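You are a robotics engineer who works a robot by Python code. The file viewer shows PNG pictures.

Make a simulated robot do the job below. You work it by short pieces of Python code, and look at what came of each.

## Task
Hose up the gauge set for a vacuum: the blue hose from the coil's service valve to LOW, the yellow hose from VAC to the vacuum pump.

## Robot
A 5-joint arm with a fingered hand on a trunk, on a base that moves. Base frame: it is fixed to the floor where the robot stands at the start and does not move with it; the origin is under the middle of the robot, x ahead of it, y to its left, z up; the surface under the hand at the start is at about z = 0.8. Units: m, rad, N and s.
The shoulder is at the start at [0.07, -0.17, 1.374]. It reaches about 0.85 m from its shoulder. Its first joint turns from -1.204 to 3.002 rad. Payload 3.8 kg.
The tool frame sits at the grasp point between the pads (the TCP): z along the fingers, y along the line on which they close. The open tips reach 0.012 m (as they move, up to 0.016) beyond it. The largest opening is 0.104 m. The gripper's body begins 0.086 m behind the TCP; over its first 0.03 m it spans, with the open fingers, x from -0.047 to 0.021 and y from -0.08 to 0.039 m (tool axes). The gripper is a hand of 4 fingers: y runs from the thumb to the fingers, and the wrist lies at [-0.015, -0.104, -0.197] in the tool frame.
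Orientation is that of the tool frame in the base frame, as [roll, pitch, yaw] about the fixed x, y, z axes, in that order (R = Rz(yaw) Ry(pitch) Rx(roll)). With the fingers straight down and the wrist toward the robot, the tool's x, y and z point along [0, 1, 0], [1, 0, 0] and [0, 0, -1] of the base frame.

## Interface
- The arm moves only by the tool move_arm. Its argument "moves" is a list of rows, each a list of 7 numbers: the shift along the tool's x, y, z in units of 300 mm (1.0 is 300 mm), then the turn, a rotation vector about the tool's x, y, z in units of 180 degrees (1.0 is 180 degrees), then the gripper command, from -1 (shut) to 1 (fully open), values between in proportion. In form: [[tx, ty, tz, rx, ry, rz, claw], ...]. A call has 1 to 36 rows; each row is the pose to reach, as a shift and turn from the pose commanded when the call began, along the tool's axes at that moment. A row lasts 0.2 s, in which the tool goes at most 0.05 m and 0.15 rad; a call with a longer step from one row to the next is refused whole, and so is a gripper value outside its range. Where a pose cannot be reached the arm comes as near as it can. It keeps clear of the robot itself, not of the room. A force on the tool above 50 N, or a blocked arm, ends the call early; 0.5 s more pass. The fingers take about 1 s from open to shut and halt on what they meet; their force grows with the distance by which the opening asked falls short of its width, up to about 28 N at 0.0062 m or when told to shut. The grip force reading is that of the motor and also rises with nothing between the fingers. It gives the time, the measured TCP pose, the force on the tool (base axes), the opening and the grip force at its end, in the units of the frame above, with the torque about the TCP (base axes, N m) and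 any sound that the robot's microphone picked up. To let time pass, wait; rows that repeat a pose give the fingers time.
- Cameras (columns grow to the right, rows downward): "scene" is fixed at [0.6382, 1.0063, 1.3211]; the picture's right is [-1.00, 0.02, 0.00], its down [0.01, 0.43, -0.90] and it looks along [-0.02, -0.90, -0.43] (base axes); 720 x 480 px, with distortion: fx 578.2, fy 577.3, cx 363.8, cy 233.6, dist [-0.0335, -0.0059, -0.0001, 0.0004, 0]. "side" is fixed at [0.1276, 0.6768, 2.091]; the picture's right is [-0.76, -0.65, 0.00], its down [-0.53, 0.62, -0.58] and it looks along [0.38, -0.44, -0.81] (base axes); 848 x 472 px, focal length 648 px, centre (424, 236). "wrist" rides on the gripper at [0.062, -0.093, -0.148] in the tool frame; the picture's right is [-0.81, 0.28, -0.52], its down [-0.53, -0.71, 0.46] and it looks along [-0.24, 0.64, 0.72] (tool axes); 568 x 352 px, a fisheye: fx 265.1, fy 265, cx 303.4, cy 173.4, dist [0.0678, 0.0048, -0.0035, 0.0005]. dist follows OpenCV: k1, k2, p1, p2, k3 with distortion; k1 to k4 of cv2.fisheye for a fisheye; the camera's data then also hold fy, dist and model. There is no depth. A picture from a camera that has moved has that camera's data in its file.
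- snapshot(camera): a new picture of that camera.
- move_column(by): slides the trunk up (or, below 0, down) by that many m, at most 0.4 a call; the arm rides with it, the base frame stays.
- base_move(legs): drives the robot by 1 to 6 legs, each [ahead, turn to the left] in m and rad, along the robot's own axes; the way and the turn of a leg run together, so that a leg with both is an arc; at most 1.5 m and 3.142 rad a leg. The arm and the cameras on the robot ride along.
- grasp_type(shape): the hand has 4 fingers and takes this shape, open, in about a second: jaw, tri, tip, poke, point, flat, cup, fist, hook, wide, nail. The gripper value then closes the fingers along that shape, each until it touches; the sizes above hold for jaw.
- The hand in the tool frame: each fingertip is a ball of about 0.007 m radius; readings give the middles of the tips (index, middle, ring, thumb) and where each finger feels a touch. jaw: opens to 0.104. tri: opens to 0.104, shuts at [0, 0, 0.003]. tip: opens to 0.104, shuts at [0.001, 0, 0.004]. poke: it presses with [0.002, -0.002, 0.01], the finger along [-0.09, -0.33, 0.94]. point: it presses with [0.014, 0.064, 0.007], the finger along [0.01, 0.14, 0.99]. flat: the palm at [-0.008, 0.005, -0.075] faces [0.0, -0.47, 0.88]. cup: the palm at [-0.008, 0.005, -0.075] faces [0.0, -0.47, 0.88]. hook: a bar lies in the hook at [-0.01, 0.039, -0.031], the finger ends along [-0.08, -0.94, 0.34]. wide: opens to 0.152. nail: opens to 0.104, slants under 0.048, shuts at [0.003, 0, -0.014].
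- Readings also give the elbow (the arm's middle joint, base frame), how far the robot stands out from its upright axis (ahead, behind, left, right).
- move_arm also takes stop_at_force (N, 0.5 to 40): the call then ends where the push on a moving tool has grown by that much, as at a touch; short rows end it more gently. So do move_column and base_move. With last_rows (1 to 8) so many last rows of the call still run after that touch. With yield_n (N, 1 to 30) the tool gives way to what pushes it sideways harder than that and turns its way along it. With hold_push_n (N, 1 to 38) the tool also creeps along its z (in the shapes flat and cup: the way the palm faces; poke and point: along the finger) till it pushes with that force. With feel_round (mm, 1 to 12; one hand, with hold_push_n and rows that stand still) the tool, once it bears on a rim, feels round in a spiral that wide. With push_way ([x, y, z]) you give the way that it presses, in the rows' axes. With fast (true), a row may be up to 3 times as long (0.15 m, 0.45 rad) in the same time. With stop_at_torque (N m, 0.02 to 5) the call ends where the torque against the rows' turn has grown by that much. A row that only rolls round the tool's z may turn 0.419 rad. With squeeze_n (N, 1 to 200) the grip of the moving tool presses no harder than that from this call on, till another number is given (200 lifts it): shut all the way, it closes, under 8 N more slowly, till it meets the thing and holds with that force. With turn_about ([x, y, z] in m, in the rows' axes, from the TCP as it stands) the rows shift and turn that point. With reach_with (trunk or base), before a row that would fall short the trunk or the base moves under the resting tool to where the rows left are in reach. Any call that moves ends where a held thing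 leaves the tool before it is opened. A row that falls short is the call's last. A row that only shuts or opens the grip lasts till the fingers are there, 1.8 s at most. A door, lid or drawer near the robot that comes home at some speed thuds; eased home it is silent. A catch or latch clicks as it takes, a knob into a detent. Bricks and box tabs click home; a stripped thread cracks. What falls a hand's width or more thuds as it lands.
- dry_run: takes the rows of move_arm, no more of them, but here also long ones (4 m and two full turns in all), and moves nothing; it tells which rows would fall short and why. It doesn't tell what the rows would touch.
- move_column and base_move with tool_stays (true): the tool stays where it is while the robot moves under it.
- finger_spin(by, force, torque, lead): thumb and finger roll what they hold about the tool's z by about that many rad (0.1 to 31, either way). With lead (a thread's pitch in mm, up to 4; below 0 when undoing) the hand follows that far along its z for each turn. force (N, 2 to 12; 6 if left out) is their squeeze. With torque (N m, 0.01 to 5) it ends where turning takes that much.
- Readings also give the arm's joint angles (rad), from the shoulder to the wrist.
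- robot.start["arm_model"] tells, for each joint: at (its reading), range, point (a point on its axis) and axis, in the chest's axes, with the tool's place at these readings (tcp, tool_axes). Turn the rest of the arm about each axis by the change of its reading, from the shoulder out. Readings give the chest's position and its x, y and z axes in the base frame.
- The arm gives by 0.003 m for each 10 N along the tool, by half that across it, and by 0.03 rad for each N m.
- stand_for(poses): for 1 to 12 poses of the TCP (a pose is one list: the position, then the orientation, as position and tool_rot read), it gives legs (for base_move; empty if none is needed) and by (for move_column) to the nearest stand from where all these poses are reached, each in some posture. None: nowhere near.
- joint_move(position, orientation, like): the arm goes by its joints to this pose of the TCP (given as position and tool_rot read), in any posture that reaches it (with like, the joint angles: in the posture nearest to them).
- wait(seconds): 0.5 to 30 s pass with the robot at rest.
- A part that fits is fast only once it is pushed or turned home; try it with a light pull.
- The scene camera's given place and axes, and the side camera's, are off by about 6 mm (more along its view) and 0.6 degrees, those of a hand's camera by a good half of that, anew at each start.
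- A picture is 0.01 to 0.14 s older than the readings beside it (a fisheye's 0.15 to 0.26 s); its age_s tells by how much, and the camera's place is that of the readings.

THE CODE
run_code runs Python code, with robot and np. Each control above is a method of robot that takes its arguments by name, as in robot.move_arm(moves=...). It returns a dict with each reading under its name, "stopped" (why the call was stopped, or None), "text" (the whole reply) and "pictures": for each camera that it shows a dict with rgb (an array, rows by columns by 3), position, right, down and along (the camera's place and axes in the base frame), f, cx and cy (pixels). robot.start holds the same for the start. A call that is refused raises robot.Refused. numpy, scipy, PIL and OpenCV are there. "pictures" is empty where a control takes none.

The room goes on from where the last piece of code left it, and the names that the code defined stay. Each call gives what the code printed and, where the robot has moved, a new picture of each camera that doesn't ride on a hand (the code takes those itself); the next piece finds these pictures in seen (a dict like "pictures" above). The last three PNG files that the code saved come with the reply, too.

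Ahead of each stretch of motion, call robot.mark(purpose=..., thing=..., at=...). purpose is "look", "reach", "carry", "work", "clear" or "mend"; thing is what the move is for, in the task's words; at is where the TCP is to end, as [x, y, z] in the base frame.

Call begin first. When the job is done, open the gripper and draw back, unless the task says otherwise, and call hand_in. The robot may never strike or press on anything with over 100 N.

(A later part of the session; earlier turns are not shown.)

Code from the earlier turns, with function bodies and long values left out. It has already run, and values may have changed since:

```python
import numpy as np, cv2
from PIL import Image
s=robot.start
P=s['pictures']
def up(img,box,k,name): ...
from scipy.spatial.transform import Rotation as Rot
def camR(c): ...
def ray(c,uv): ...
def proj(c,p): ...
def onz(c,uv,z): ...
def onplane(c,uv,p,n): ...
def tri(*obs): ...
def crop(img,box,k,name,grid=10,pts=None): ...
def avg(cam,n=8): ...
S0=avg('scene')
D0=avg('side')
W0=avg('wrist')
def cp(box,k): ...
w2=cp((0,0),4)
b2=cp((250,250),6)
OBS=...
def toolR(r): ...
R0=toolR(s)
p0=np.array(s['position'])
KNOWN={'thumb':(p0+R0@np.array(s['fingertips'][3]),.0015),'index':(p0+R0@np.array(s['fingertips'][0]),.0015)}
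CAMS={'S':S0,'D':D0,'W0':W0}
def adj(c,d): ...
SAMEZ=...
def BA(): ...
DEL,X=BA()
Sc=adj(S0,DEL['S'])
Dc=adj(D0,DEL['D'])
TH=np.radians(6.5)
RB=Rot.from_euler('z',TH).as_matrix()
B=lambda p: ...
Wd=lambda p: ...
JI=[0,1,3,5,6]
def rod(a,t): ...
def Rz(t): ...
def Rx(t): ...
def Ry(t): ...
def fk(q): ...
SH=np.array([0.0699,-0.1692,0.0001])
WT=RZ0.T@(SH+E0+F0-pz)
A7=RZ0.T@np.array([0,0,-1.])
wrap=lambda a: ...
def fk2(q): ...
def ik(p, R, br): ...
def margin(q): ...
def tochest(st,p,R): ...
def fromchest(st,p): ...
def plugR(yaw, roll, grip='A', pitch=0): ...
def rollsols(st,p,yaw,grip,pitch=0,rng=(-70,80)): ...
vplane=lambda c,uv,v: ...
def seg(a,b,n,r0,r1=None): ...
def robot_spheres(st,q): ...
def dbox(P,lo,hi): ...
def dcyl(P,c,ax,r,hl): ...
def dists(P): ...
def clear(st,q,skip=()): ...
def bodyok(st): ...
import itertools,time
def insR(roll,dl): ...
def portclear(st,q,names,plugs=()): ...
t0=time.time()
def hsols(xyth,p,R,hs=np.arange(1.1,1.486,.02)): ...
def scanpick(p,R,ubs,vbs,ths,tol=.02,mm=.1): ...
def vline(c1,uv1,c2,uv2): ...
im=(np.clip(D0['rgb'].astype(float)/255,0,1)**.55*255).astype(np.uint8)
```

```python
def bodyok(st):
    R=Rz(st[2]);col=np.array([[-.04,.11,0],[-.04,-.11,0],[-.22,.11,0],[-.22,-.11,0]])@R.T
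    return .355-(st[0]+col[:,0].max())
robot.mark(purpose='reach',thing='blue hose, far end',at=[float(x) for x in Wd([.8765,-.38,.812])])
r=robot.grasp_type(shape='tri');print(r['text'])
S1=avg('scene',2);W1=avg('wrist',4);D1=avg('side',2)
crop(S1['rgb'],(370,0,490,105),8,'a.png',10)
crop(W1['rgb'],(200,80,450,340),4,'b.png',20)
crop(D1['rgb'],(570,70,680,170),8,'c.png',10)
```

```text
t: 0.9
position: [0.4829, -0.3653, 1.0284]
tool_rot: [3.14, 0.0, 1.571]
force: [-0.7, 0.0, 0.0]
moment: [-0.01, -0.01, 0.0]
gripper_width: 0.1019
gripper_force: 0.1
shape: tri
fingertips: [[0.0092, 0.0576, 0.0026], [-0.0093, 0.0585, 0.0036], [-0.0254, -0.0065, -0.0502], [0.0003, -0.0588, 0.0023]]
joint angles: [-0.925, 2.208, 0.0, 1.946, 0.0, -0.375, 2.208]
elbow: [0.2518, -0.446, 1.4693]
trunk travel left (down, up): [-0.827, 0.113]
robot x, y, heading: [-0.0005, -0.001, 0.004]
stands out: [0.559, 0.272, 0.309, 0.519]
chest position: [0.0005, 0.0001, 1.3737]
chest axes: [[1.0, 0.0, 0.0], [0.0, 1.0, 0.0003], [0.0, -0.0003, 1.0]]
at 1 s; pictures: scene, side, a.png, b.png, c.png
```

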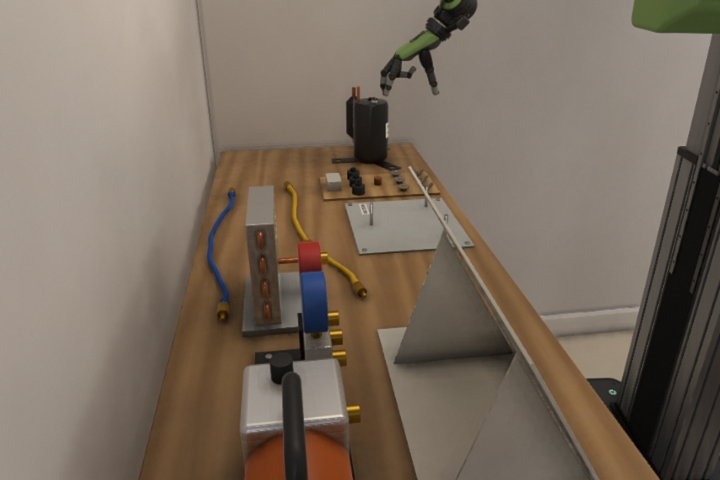

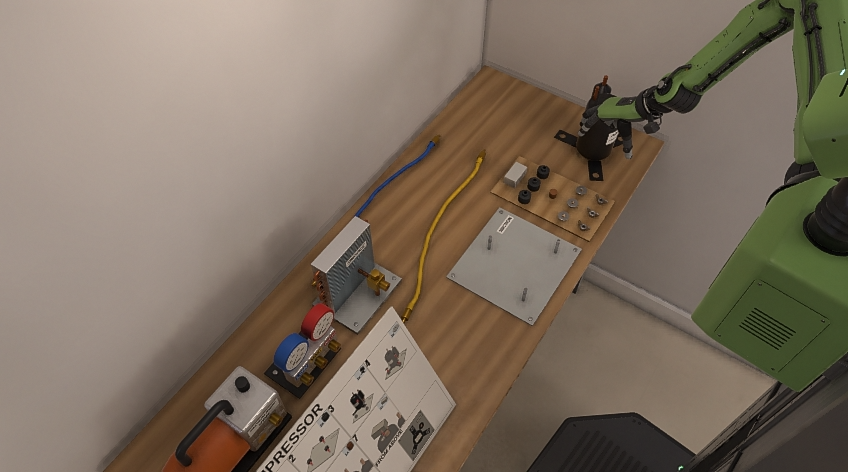

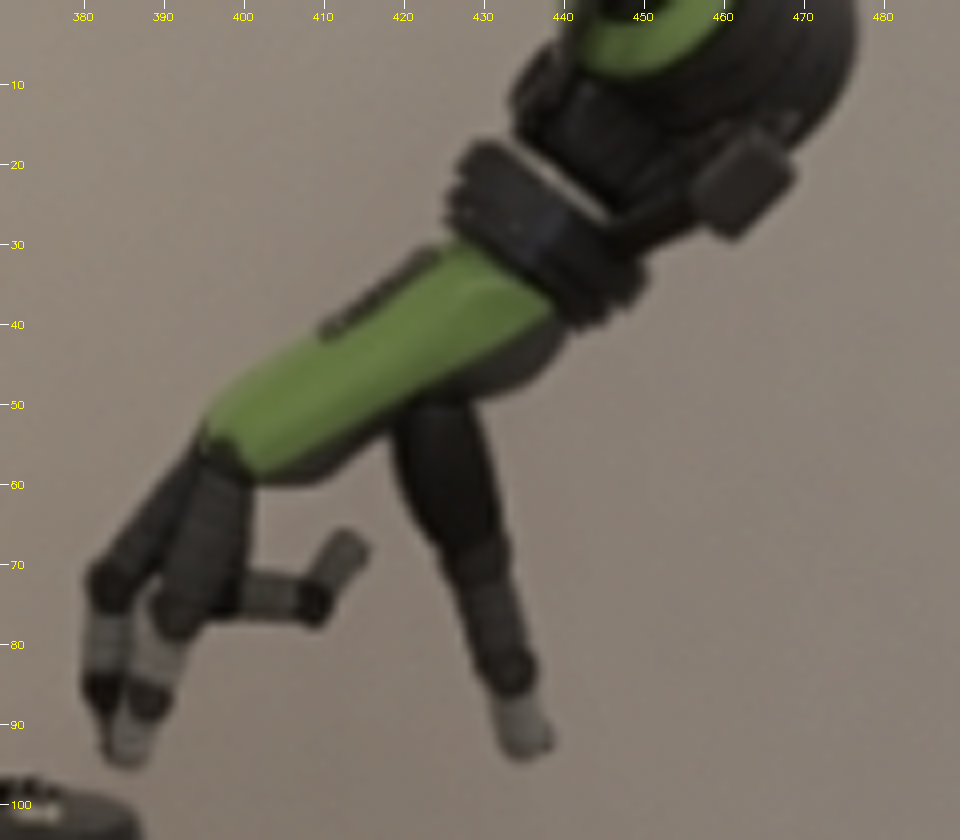

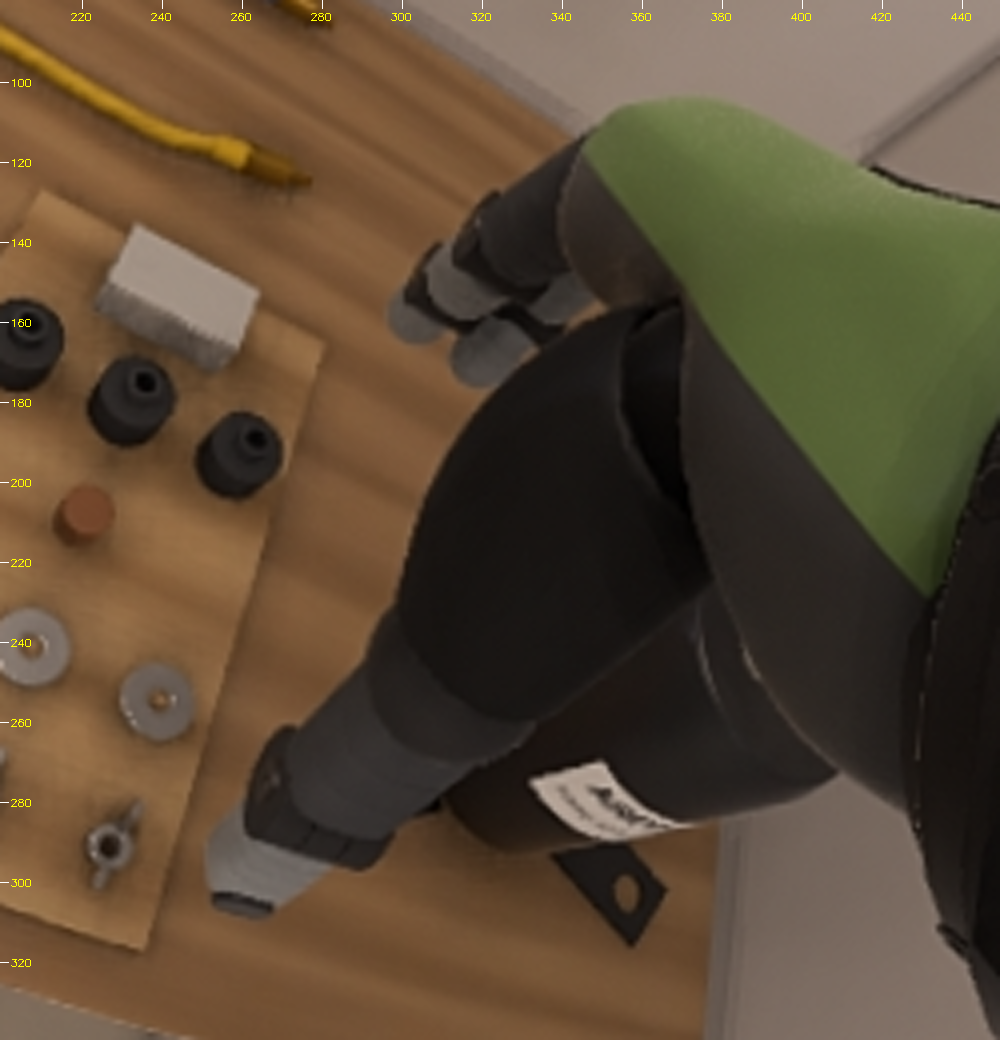

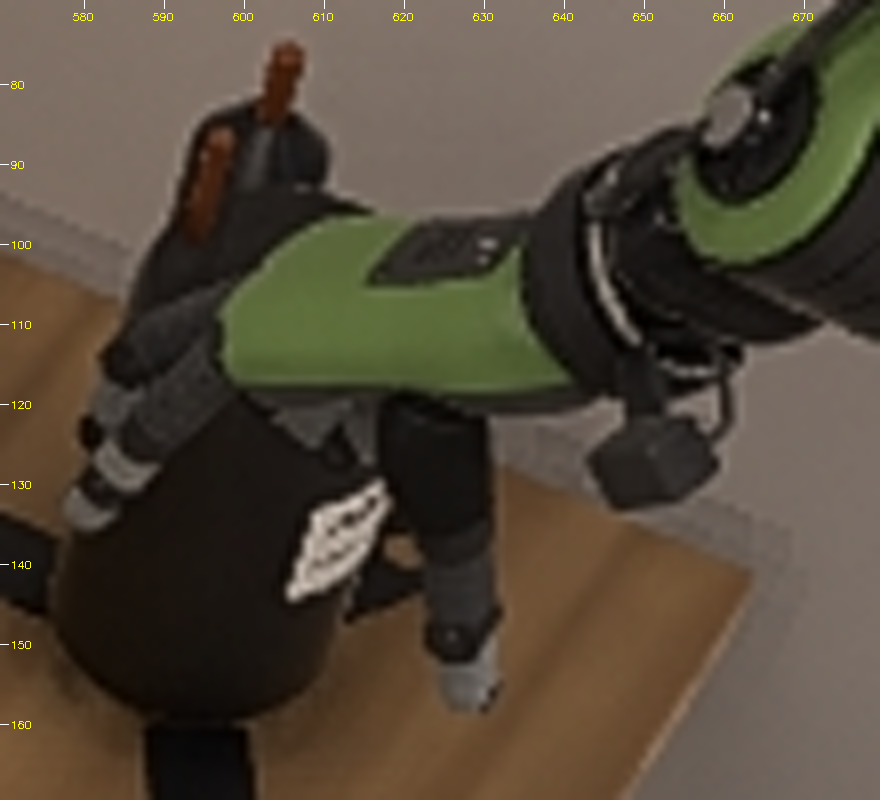

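```python
H=[]
for x in(-.034,-.013,.009): H+=seg((x,-.045,-.122),(x,.02,-.078),6,.014)
H+=seg((.011,.022,-.072),(.010,.028,-.033),4,.009)+seg((.010,.028,-.033),(.009,.02,-.008),3,.008)
H+=seg((-.013,.025,-.072),(-.011,.042,-.038),4,.009)+seg((-.011,.042,-.038),(-.009,.02,-.008),3,.008)
H+=seg((-.037,.022,-.072),(-.033,.028,-.037),4,.009)+seg((-.033,.028,-.037),(-.028,.001,-.036),4,.008)
H+=seg((.008,-.035,-.095),(.005,-.035,-.055),4,.016,.012)+seg((.005,-.035,-.055),(0,-.02,-.008),5,.01,.008)
H+=seg(WT+.035*A7,WT+.082*A7,3,.032)+[[.066,-.1,-.156,.02],[.04,-.08,-.15,.012]]
H=np.array(H)
def state(r):
    c=B(r['chest position']);ax=np.array(r['chest axes'][0]);st=(c[0],c[1],np.arctan2(ax[1],ax[0])-TH,c[2])
    return st,np.array(r['joint angles'])[JI],B(r['position']),RB.T@toolR(r)
def arc(st,a,t):
    if abs(t)<1e-9: d=np.array([a,0])
    else: d=np.array([np.sin(t),1-np.cos(t)])*a/t
    d=Rz(st[2])[:2,:2]@d;return (st[0]+d[0],st[1]+d[1],st[2]+t,st[3])
st,q,p,R=state(r);print(st,q,p)
pBF=np.array([.8755,-.381,.812]);RBF=plugR(np.radians(-90),0,'B',np.radians(-5))
for a_,t_ in((.22,.3),(.22,.4),(.22,.5),(.235,.4),(.235,.5)):
    s_=arc(st,a_,t_);o=sorted(hsols(s_[:3],pBF,RBF,np.arange(1.0,1.4,.005)),key=lambda x:x[0])[0]
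    c=clear((*s_[:3],o[1]),o[3]);print(a_,t_,np.round(s_,3),o,{k:round(v,3) for k,v in c.items() if v<.1})
    for br,r_,q_ in rollsols((s_[0],s_[1],np.radians(61),1.48),[.685-.015-.016,.355,.87],0,'A',np.radians(-4)): print('   LOW',round(np.degrees(r_)),q_,round(clear((s_[0],s_[1],np.radians(61),1.48),q_)['sign'],3))
```

```text
(np.float64(0.0005081062492150844), np.float64(4.2755578683705385e-05), np.float64(-0.11344640137963143), np.float64(1.3736999999999997)) [-0.925  2.208  1.946 -0.375  2.208] [ 0.4384 -0.4176  1.0284]
0.22 0.3 [0.22  0.008 0.187 1.374] (np.float64(0.004916797745951786), np.float64(1.144999999999997), 1, array([-1.1105,  2.3328,  1.3428, -0.0182,  2.4459])) {'wall': 0.016}
   LOW 25 [ 0.4949  0.0663  0.8101 -1.5115  2.5617] 0.02
0.22 0.4 [0.218 0.019 0.287 1.374] (np.float64(0.0006067716716708145), np.float64(1.1699999999999964), 1, array([-1.1206,  2.1553,  1.309 , -0.0254,  2.3563])) {'wall': 0.016}
   LOW 24 [ 0.4703  0.0757  0.8495 -1.5406  2.5579] 0.018
0.22 0.5 [0.216 0.03  0.387 1.374] (np.float64(0.0014045077794620025), np.float64(1.189999999999996), 1, array([-1.1122,  1.9782,  1.2569, -0.0081,  2.2645])) {'wall': 0.016}
   LOW 23 [ 0.4502  0.0859  0.8805 -1.5666  2.5537] 0.017
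0.235 0.4 [0.233 0.02  0.287 1.374] (np.float64(0.0018521500518879582), np.float64(1.1799999999999962), 1, array([-1.1113,  2.1196,  1.3588, -0.0703,  2.3197])) {'wall': 0.017}
   LOW 25 [ 0.4146  0.0594  0.9439 -1.5613  2.5697] 0.016
0.235 0.5 [0.231 0.032 0.387 1.374] (np.float64(0.0005278705297901385), np.float64(1.1999999999999957), 1, array([-1.0986,  1.9373,  1.3005, -0.0465,  2.2218])) {'wall': 0.016}
   LOW 24 [ 0.3948  0.0704  0.9733 -1.5876  2.5654] 0.015
at 1 s; pictures: none, as the robot has not moved
```

```python
LOG=[]
def show(r,full=False):
    global last
    last=r;LOG.append(r);st,q,p,R=state(r)
    print('t',r['t'],'stopped',r['stopped'],'| base',np.round(st[:2],4),'hd %.1f h %.4f'%(np.degrees(st[2]),st[3]),'q',q)
    print('  tcp',p,'x',R[:,0],'y',R[:,1],'F',B(r['force']),'M',B(r['moment']),'w',r['gripper_width'],'gf',r['gripper_force'])
    known=('t:','position','tool_rot','force:','moment','gripper_w','gripper_f','shape','joint angles','elbow','trunk travel','robot x','stands out','chest')
    for l in r['text'].split('\n'):
        if full or not l.startswith(known): print('  ',l)
    return st,q,p,R
def gw(w): return float(np.clip(2*w/.104-1,-1,1))
def rows(poses,grips,frm=None):
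    _,_,p,R=state(last) if frm is None else (0,0,*frm)
    if np.isscalar(grips): grips=[grips]*len(poses)
    return [[float(x) for x in np.r_[R.T@(pp-p)/.3,Rot.from_matrix(R.T@RR).as_rotvec()/np.pi,g]] for (pp,RR),g in zip(poses,grips)]
def fkb(st,q):
    p,R,_,_=fk2(q);return fromchest(st,p),Rz(st[2])@R
def pathclear(sts,qs,skip=()):
    m={}
    for st_,q_ in zip(sts,qs):
        for k,v in clear(st_,q_,skip).items(): m[k]=min(m.get(k,9),v)
    return {k:round(v,3) for k,v in m.items() if v<.08}
print(pathclear([arc(st,.212*t,.33*t) for t in np.linspace(0,1,10)],[q]*10))
r=robot.base_move(legs=[[.212,.33]]);st,q,p,R=show(r)
W2=avg('wrist',6)
crop(W2['rgb'],(0,0,568,352),2,'a.png',20)
```

```text
{}
t 2.7 stopped None | base [0.2089 0.0088] hd 12.4 h 1.3749 q [-0.927  2.21   1.944 -0.375  2.21 ]
  tcp [ 0.7601 -0.2443  1.0286] x [-0.2151  0.9766 -0.001 ] y [0.9766 0.2151 0.0016] F [ 0.5282 -0.6641 -0.2   ] M [ 0.0142 -0.0519  0.03  ] w 0.1019 gf 0.2
   fingertips: [[0.0092, 0.0576, 0.0026], [-0.0093, 0.0585, 0.0036], [-0.0253, -0.0068, -0.0551], [-0.0004, -0.0597, 0.0012]]
at 3 s; pictures: scene, side, a.png
```

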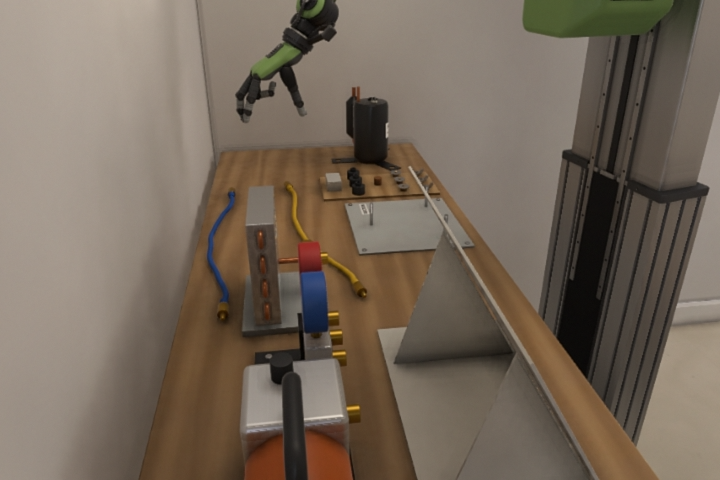

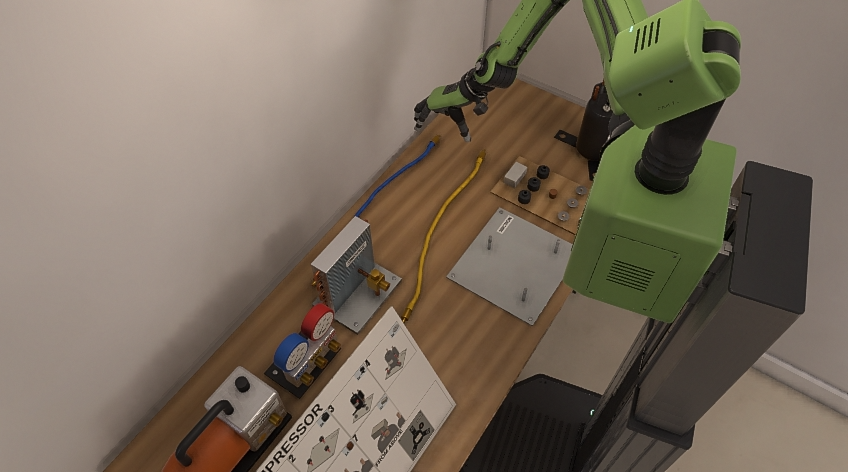

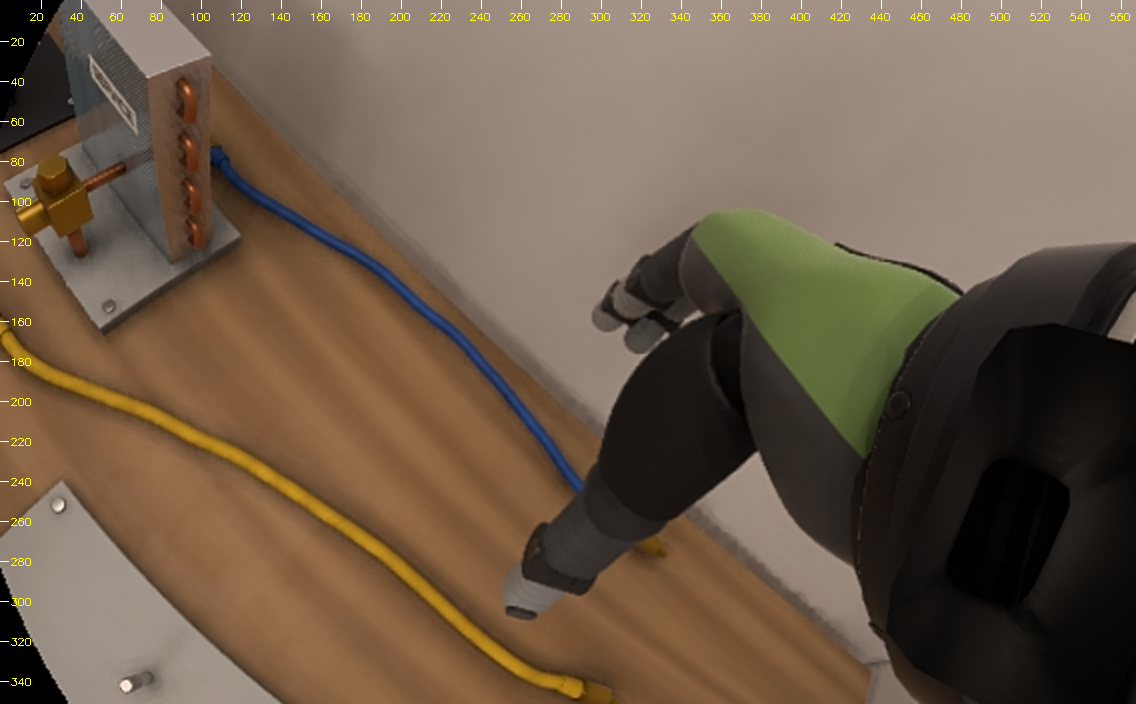

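```python
S2=avg('scene',3);D2=avg('side',3);r2=last
crop(W2['rgb'],(0,10,140,270),5,'a.png',10)
c1=crop(S2['rgb'],(225,85,320,130),10,None,10);c2=crop(D2['rgb'],(400,100,495,160),10,None,10)
Image.fromarray(np.vstack([c1,c2])).save('b.png')
crop(W2['rgb'],(260,240,350,352),9,'c.png',10)
Wc2=adj(W2,DEL['W'])
for k in('C','cscrew','coiltopC','coiltopD','valve'): print(k,proj(Wc2,X[k]))
tp=[np.array(r2['position'])+toolR(r2)@np.array(f) for f in r2['fingertips']]
print(proj(Sc,tp),proj(Dc,tp))
```

```text
C [ 31.3014 249.0308]
cscrew [ 56.2999 150.4288]
coiltopC [109.5909  26.9853]
coiltopD [77.2483 37.5019]
valve [ 12.4605 108.3785]
[[245.5561 118.0012]
 [243.4836 116.3301]
 [271.7533  82.9857]
 [301.5303 110.9299]] [[418.7562 126.5429]
 [421.3712 121.4167]
 [451.0963 105.2585]
 [468.4265 136.8733]]
at 3 s; pictures: a.png, b.png, c.png
```

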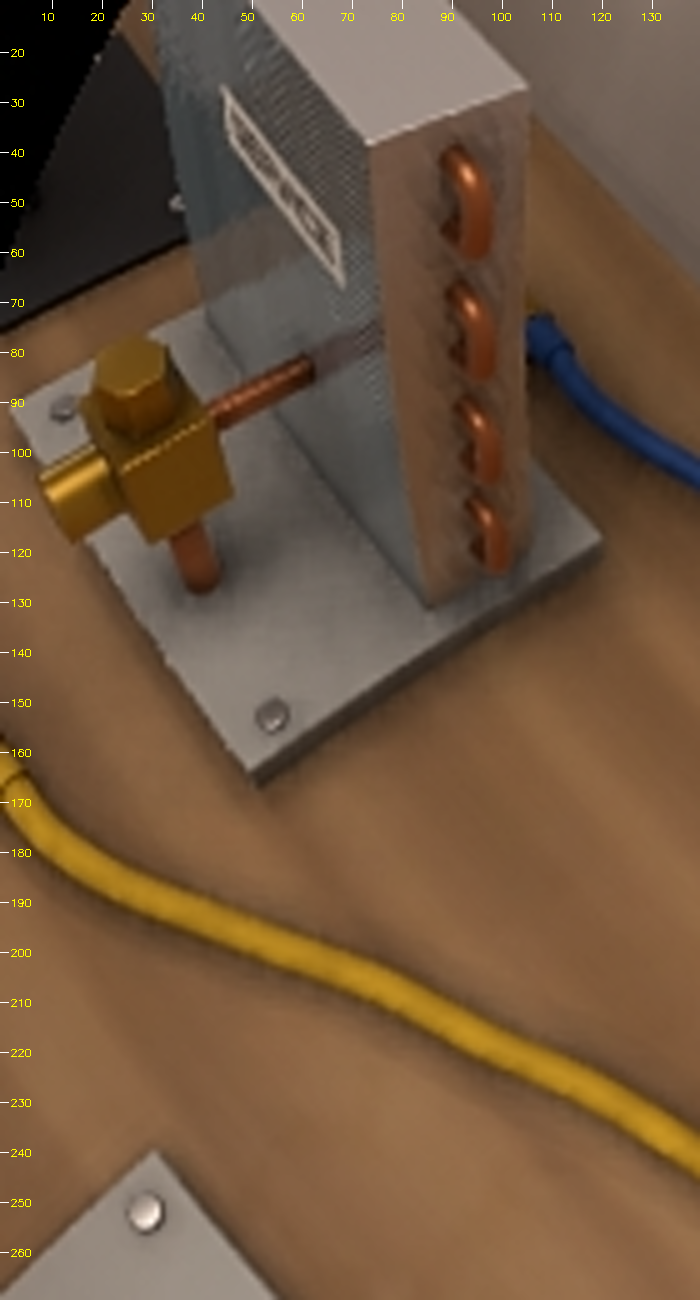

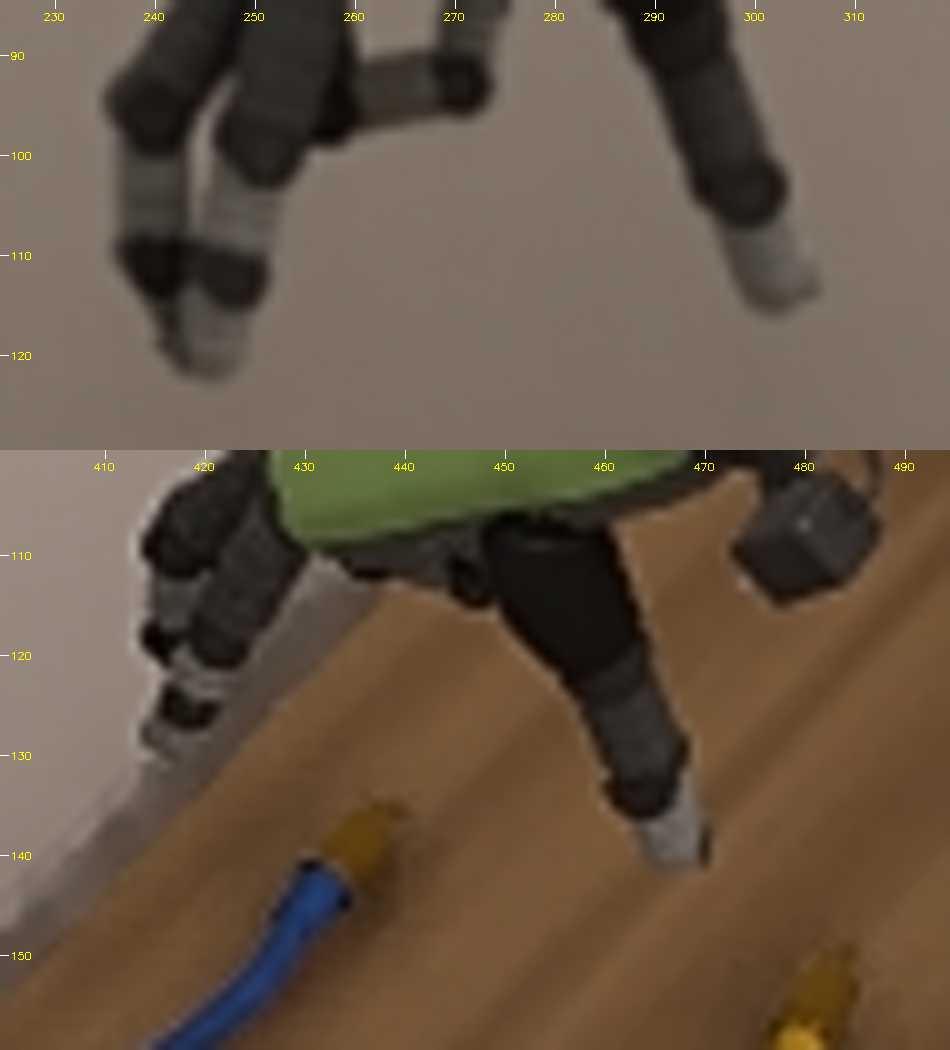

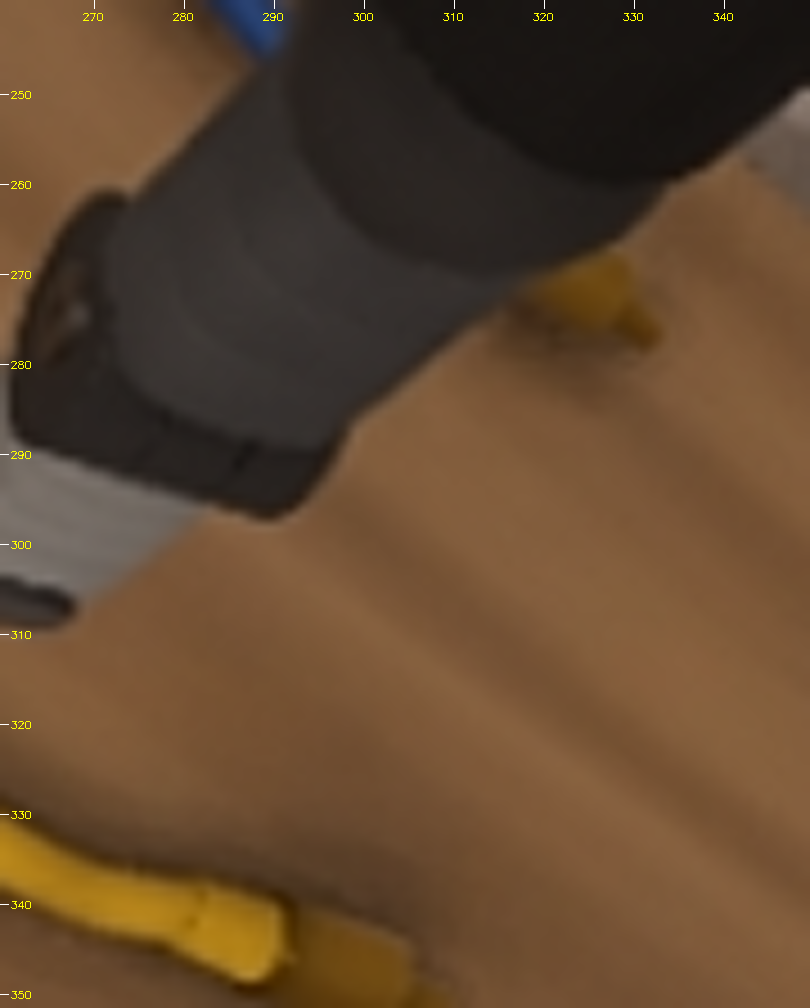

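```python
e=cp((0,10),5);e2=cp((260,240),9);CAMS['W2']=W2
def add(n,**k): OBS.setdefault(n,{}).update(k)
add('C',W2=e(145,1213));add('cscrew',W2=e(273,716));add('cscrew2',W2=e(64,409),D=b2(636,446))
add('coiltopC',W2=e(527,88));add('coiltopD',W2=e(369,143));add('valve',W2=e(58,513));add('vcap',W2=e(131,367),D=b2(752,137))
add('cpF',W2=e(254,774),D=b2(912,173),W0=w2(287,133));add('cpB',W2=e(601,537),W0=w2(453,30),S=(245.5,274.5))
add('btipF',W2=e2(655,341),D=(439.7,135.2),W0=(282.5,85.2))
add('ybF',W2=e2(285,945),W0=(261,118.6))
add('thumb2',S=(301.8,112),D=(467,138));add('index2',S=(245,118.3),D=(417.3,127.5))
KNOWN['thumb2']=(tp[3],.0015);KNOWN['index2']=(tp[0],.0015)
SAMEZ+= [['cscrew','cscrew2'],['cpF','cpB']]
def refit():
    global DEL,X,Sc,Dc
    DEL,X=BA();Sc=adj(S0,DEL['S']);Dc=adj(D0,DEL['D']);print(DEL)
refit()
for k in ['valve','HIGH','VAC','LOW','pump','signtop1','A','B','C','Dd','btipF','ybF','vcap','cpF','cpB','coiltopC','coiltopD','thumb2','index2']: print(k,B(X[k]))
print(B(tp[3]),B(tp[0]))
Wc=adj(W0,DEL['W'])
print('blue F',[B(onz(Wc,uv,X['btipF'][2])) for uv in[(262.5,74.3),(269.3,77.5),(277.5,82.3),(282.5,85.2)]],[B(onz(Dc,uv,X['btipF'][2])) for uv in[(429.5,146.3),(432.7,142.3),(439.7,135.2)]])
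```

```text
{'S': array([ 0.0034, -0.0011,  0.0142, -0.0119,  0.0068,  0.0043]), 'D': array([ 0.0015, -0.0015,  0.0146,  0.0006,  0.0008,  0.0009]), 'W': array([ 0.0057,  0.0034, -0.0023,  0.0021,  0.0002, -0.0034])}
valve [0.6834 0.0862 0.8703]
HIGH [0.6831 0.26   0.8705]
VAC [0.6827 0.3031 0.8704]
LOW [0.6828 0.3467 0.8703]
pump [0.6797 0.4446 0.8707]
signtop1 [0.5789 0.203  1.0623]
A [ 0.6025 -0.2776  0.8071]
B [ 0.3989 -0.2782  0.807 ]
C [ 0.6016 -0.0542  0.8073]
Dd [ 0.3988 -0.0539  0.8072]
btipF [ 0.8683 -0.4079  0.8132]
ybF [ 0.7353 -0.397   0.8123]
vcap [0.7141 0.0865 0.9022]
cpF [0.6932 0.0216 0.8132]
cpB [0.8211 0.0236 0.8135]
coiltopC [0.8008 0.0324 0.9813]
coiltopD [0.7623 0.0328 0.9812]
thumb2 [ 0.701  -0.2568  1.0264]
index2 [ 0.8132 -0.2224  1.0262]
[ 0.7019 -0.2576  1.0273] [ 0.8144 -0.2229  1.0261]
blue F [array([ 0.865 , -0.3549,  0.8132]), array([ 0.8679, -0.3723,  0.8132]), array([ 0.8684, -0.3945,  0.8132]), array([ 0.8688, -0.4081,  0.8132])] [array([ 0.8687, -0.3581,  0.8132]), array([ 0.8697, -0.3751,  0.8132]), array([ 0.8686, -0.4077,  0.8132])]
at 3 s; pictures: none, as the robot has not moved
```

```python
pBF=np.array([.8685,-.378,.813]);RBF=plugR(np.radians(-90),0,'B',np.radians(-1.5))
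o=sorted(hsols(st[:3],pBF,RBF,np.arange(1.0,1.4,.002)),key=lambda x:x[0])[0];print(o)
hP,qP=o[1],o[3]
def ease(n): 
    t=np.arange(1,n+1)/n;return 3*t**2-2*t**3
def resample(fn,vmax=.04,wmax=.125,nmin=3,N=200):
    # fn(t)->(p,R); returns t values with eased ends and steps inside the limits
    ts=np.linspace(0,1,N+1);P_=[fn(t) for t in ts]
    d=[max(np.linalg.norm(b[0]-a[0])/vmax,Rot.from_matrix(a[1].T@b[1]).magnitude()/wmax) for a,b in zip(P_,P_[1:])]
    S=np.r_[0,np.cumsum(d)];L=S[-1]
    n=max(nmin,int(np.ceil(L))+2)
    wgt=np.minimum(1,np.minimum(np.arange(n)+.75,np.arange(n)[::-1]+.6)/2.)
    while L/wgt.sum()>1: 
        n+=1;wgt=np.minimum(1,np.minimum(np.arange(n)+.75,np.arange(n)[::-1]+.6)/2.)
    return np.interp(np.cumsum(wgt)/wgt.sum()*L,S,ts)
fn=lambda t:fkb(st,q+(qP-q)*t)
ts=resample(fn);poses=[fn(t) for t in ts];print(len(ts),poses[-1][0],fkb(st,q)[0],p)
print(pathclear([st]*len(ts),[q+(qP-q)*t for t in ts]))
G=np.linspace(.7,gw(.034),len(ts))
rw=rows(poses,G)
print(robot.dry_run(moves=rw)['text'])
```

```text
(np.float64(0.0009094087729048378), np.float64(1.1360000000000001), 1, array([-1.0635,  2.2584,  1.3274,  0.0491,  2.4269]))
7 [ 0.8686 -0.3778  1.052 ] [ 0.7593 -0.2452  1.0286] [ 0.7601 -0.2443  1.0286]
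{'wall': 0.023}
every row is in reach
fingertips at the last pose, as now bent (base frame): [[0.964, -0.26, 1.048], [0.967, -0.278, 1.047], [0.904, -0.3, 1.107], [0.848, -0.283, 1.049]]
at 3 s; pictures: scene, side
```

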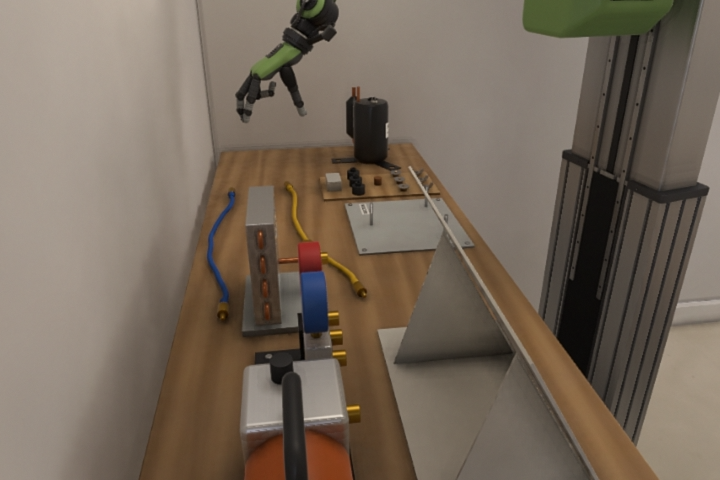

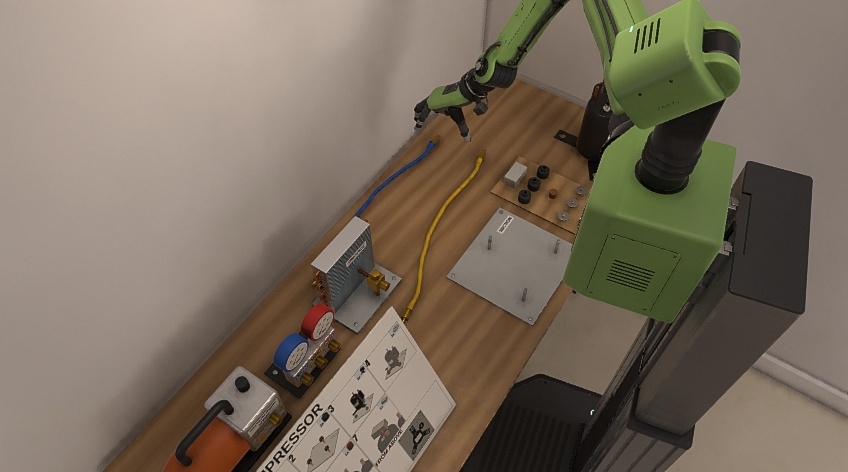

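```python
G=np.maximum(np.linspace(.6,-1.3,len(ts)),gw(.034))
r=robot.move_arm(moves=rows(poses,G));st,q,p,R=show(r)
assert r['stopped'] is None and np.linalg.norm(p[:2]-pBF[:2])<.006
r=robot.move_column(by=float(.868-p[2]));st,q,p,R=show(r)
W3=avg('wrist',6);r3=r
crop(W3['rgb'],(0,0,568,352),2,'a.png',20)
crop(W3['rgb'],(220,150,360,290),7,'b.png',10,proj(adj(W3,DEL['W']),Wd([[.8686,-.408,.813],[.8686,-.395,.813],[.8686,-.372,.813]])))
```

```text
t 4.5 stopped None | base [0.212  0.0105] hd 12.5 h 1.3748 q [-1.061  2.253  1.333  0.047  2.426]
  tcp [ 0.8702 -0.3755  1.0512] x [ 0.0012  0.9998 -0.021 ] y [ 1.     -0.0013 -0.0006] F [ 0.1195 -0.7181  0.8   ] M [ 0.0409  0.0054 -0.01  ] w 0.0331 gf 0.0
   fingertips: [[0.0093, 0.0244, 0.0034], [-0.0098, 0.0238, 0.0035], [-0.0253, -0.0068, -0.0551], [-0.0003, -0.025, 0.0031]]
   joints allow a turn about the tool's z of: [0.0, 0.0]
t 7.1 stopped None | base [0.212  0.0102] hd 12.5 h 1.1931 q [-1.066  2.257  1.333  0.042  2.428]
  tcp [ 0.8695 -0.3761  0.8673] x [ 0.0032  0.9997 -0.023 ] y [ 1.     -0.0032  0.0016] F [-0.5534 -0.4402 -0.1   ] M [-0.0519 -0.0142  0.01  ] w 0.033 gf 0.0
   fingertips: [[0.0093, 0.0244, 0.0034], [-0.0098, 0.0238, 0.0035], [-0.0253, -0.0068, -0.0551], [-0.0003, -0.025, 0.0031]]
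at 7 s; pictures: scene, side, a.png, b.png
```

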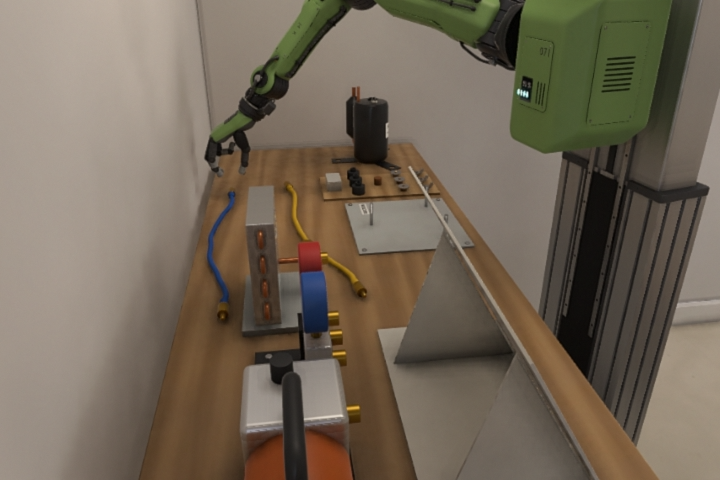

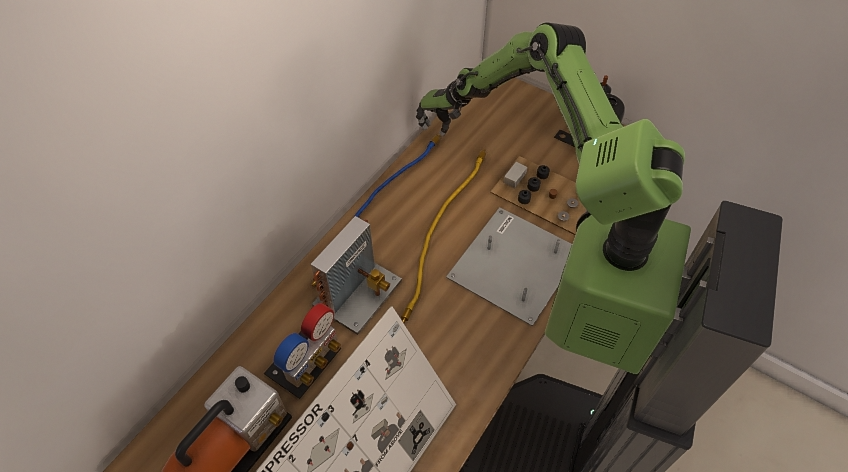

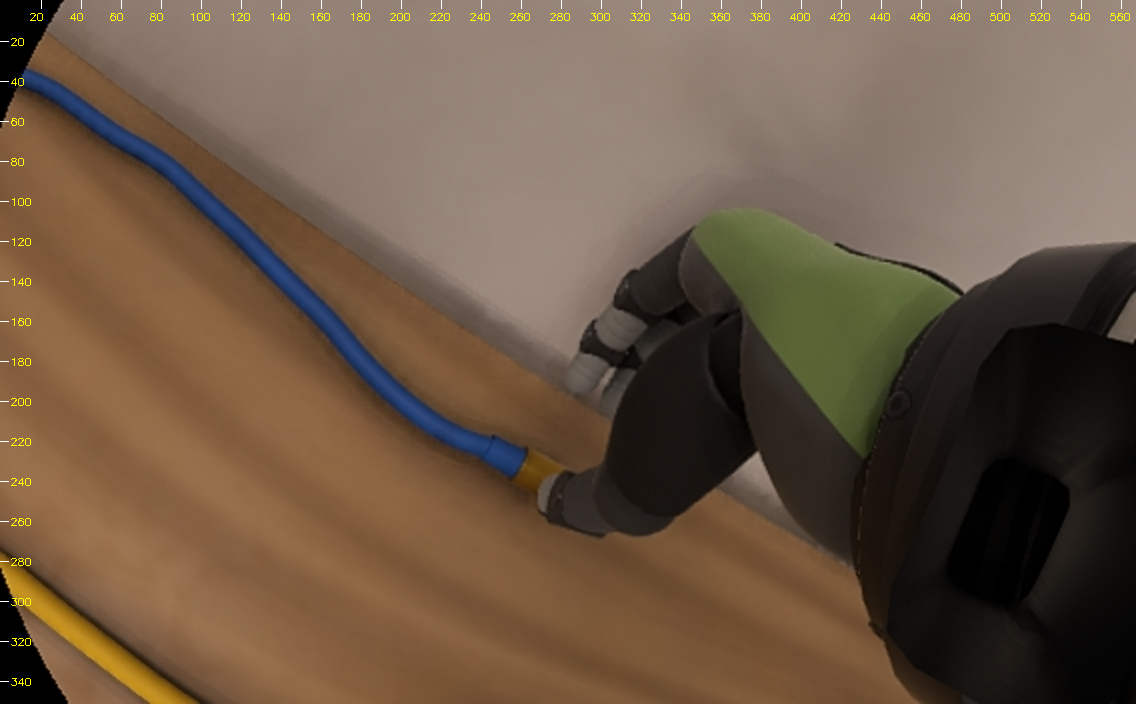

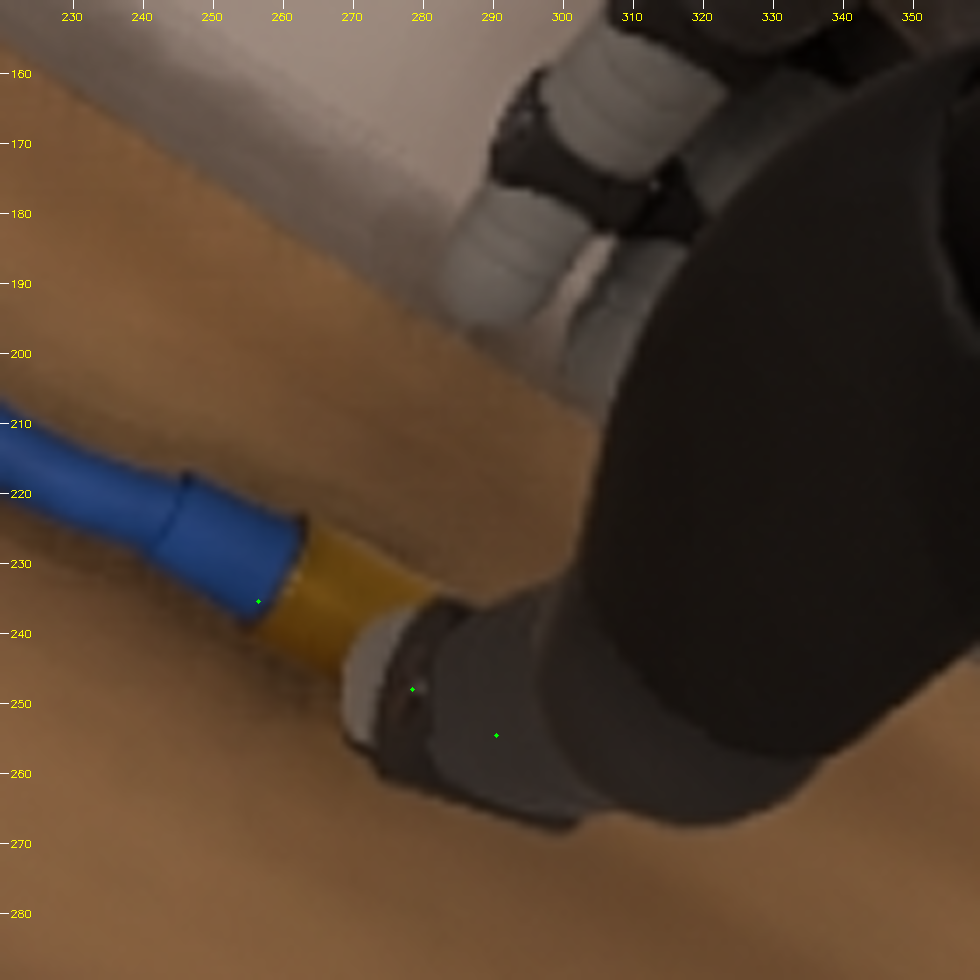

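```python
CT_R=R0.T@camR(P['wrist']).T;CT_p=R0.T@(np.array(P['wrist']['position'])-p0)
def toolfromcam(c):
    R=camR(c).T@CT_R.T;return np.array(c['position'])-R@CT_p,R
print(CT_p,toolfromcam(W2)[0],r2['position'],toolfromcam(W3)[0],r3['position'])
def tipw(c,f):
    p_,R_=toolfromcam(c);return p_+R_@np.array(f)
KNOWN['thumb2']=(tipw(W2,r2['fingertips'][3]),.0012);KNOWN['index2']=(tipw(W2,r2['fingertips'][0]),.0012)
S3=avg('scene',3);D3=avg('side',3);CAMS['W3']=W3
add('index2',W2=(302.7,158.5));add('index3',W3=(290.3,189.3));KNOWN['index3']=(tipw(W3,r3['fingertips'][0]),.0007)
add('bbF',W3=(259,230.7),W0=(269.3,77.5),D=(432.3,142.5))
add('bootF',W3=(243.5,222.7),W0=(262.7,74.3))
SAMEZ.append(['bbF','btipF','ybF','bootF'])
refit()
for k in ['valve','HIGH','VAC','LOW','pump','signtop1','A','C','btipF','bbF','bootF','ybF','vcap','cpF','coiltopC']: print(k,B(X[k]))
tp3=[tipw(W3,f) for f in r3['fingertips']]
c1=crop(S3['rgb'],(195,140,275,205),12,None,10,proj(Sc,tp3));c2=crop(D3['rgb'],(400,100,480,160),12,None,10,proj(Dc,tp3))
Image.fromarray(np.vstack([c1,c2])).save('b.png')
crop(W2['rgb'],(280,130,350,190),12,'a.png',10,proj(adj(W2,DEL['W']),[tipw(W2,f) for f in r2['fingertips'][:2]]))
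```

```text
[ 0.0601 -0.0933 -0.1488] [ 0.7818 -0.1549  1.0278] [0.7829, -0.1567, 1.0286] [ 0.9069 -0.2739  0.8672] [0.9065, -0.2753, 0.8673]
  res bbF D [-1.1566 -0.033 ]
  res bootF W0 [ 1.0735 -0.5212]
{'S': array([ 0.0058, -0.0008,  0.0145, -0.0117,  0.0043,  0.0043]), 'D': array([ 0.0034,  0.0005,  0.0144,  0.0017, -0.0013, -0.0005]), 'W': array([ 0.004 ,  0.0018, -0.0037,  0.0046,  0.0034, -0.0051])}
valve [0.6835 0.0878 0.8711]
HIGH [0.6827 0.2615 0.8714]
VAC [0.6822 0.3046 0.8714]
LOW [0.6822 0.3481 0.8713]
pump [0.6789 0.4459 0.8718]
signtop1 [0.5787 0.2042 1.0625]
A [ 0.6038 -0.2759  0.808 ]
C [ 0.6022 -0.0527  0.8081]
btipF [ 0.8703 -0.4065  0.8138]
bbF [ 0.8743 -0.3706  0.8136]
bootF [ 0.8735 -0.3549  0.8135]
ybF [ 0.7365 -0.3952  0.8137]
vcap [0.714  0.0881 0.9029]
cpF [0.6936 0.0231 0.8143]
coiltopC [0.8006 0.0346 0.9822]
at 7 s; pictures: b.png, a.png
```

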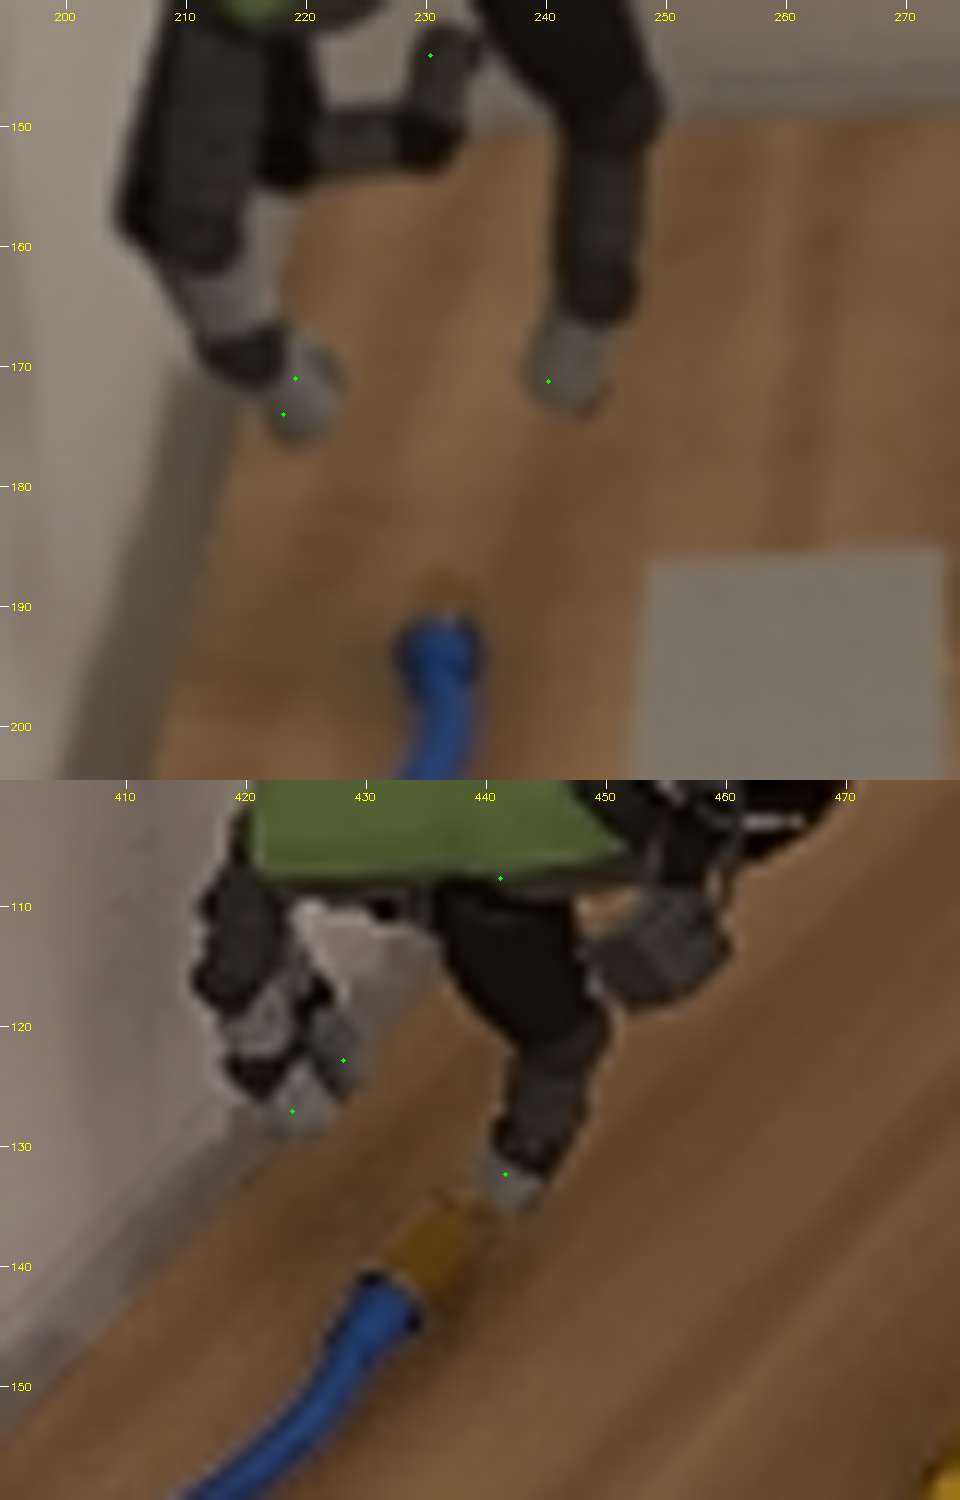

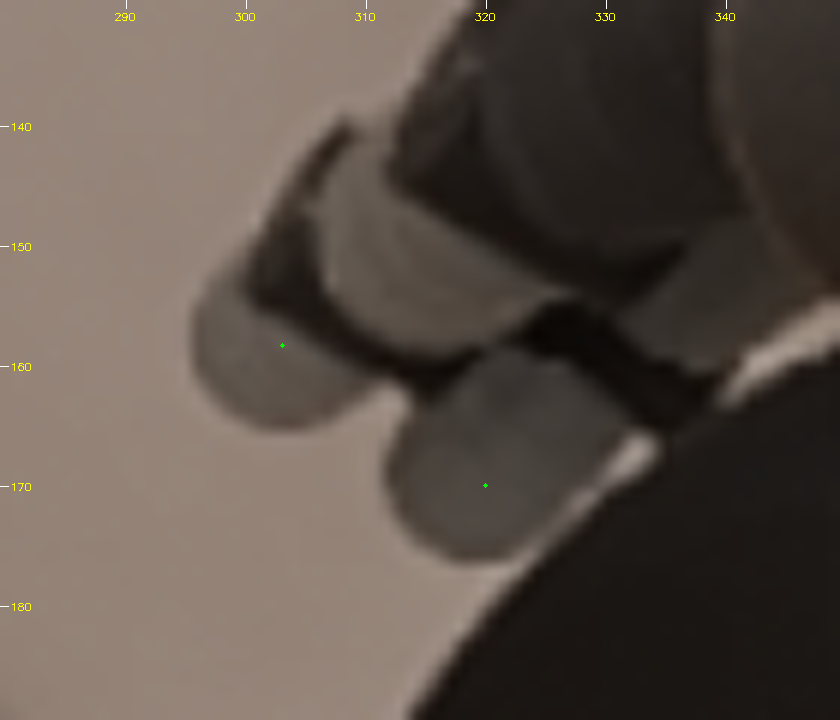

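```python
for rr,cc in((s,P['wrist']),(r2,W2),(r3,W3)): print(toolR(rr).T@(np.array(cc['position'])-rr['position']),Rot.from_matrix(CT_R.T@toolR(rr).T@camR(cc).T).as_rotvec())
st,q,p,R=state(last)
tgt=np.array([p[0]+.0035,p[1]-.0035,.810])
poses=[(np.r_[p[:2]+(tgt-p)[:2]*min(1,2*t),p[2]+(tgt[2]-p[2])*t],R) for t in (.2,.45,.65,.8,.9,1)]
print(robot.dry_run(moves=rows(poses,gw(.033)))['text'])
```

```text
[ 0.0601 -0.0933 -0.1488] [-0. -0.  0.]
[ 0.0618 -0.0942 -0.1479] [ 0.003  -0.0002  0.0025]
[ 0.0616 -0.0924 -0.1489] [-0.002  -0.0003 -0.0004]
would fall short: row 1, 2, 3, 4, 5, 6 (row 1: the arm can't take that pose from this posture; short by 0.009 m and 0.0 rad; no clear posture reaches the last pose from here; it does with the base 0.3 m ahead and 0.0 to the left and the trunk moved by 0.15; with reach_with the robot looks for a place from which the rows are in reach)
fingertips at the last pose, as now bent (base frame): [[0.934, -0.267, 0.805], [0.936, -0.285, 0.806], [0.907, -0.303, 0.865], [0.886, -0.281, 0.807]]
at 7 s; pictures: scene, side
```

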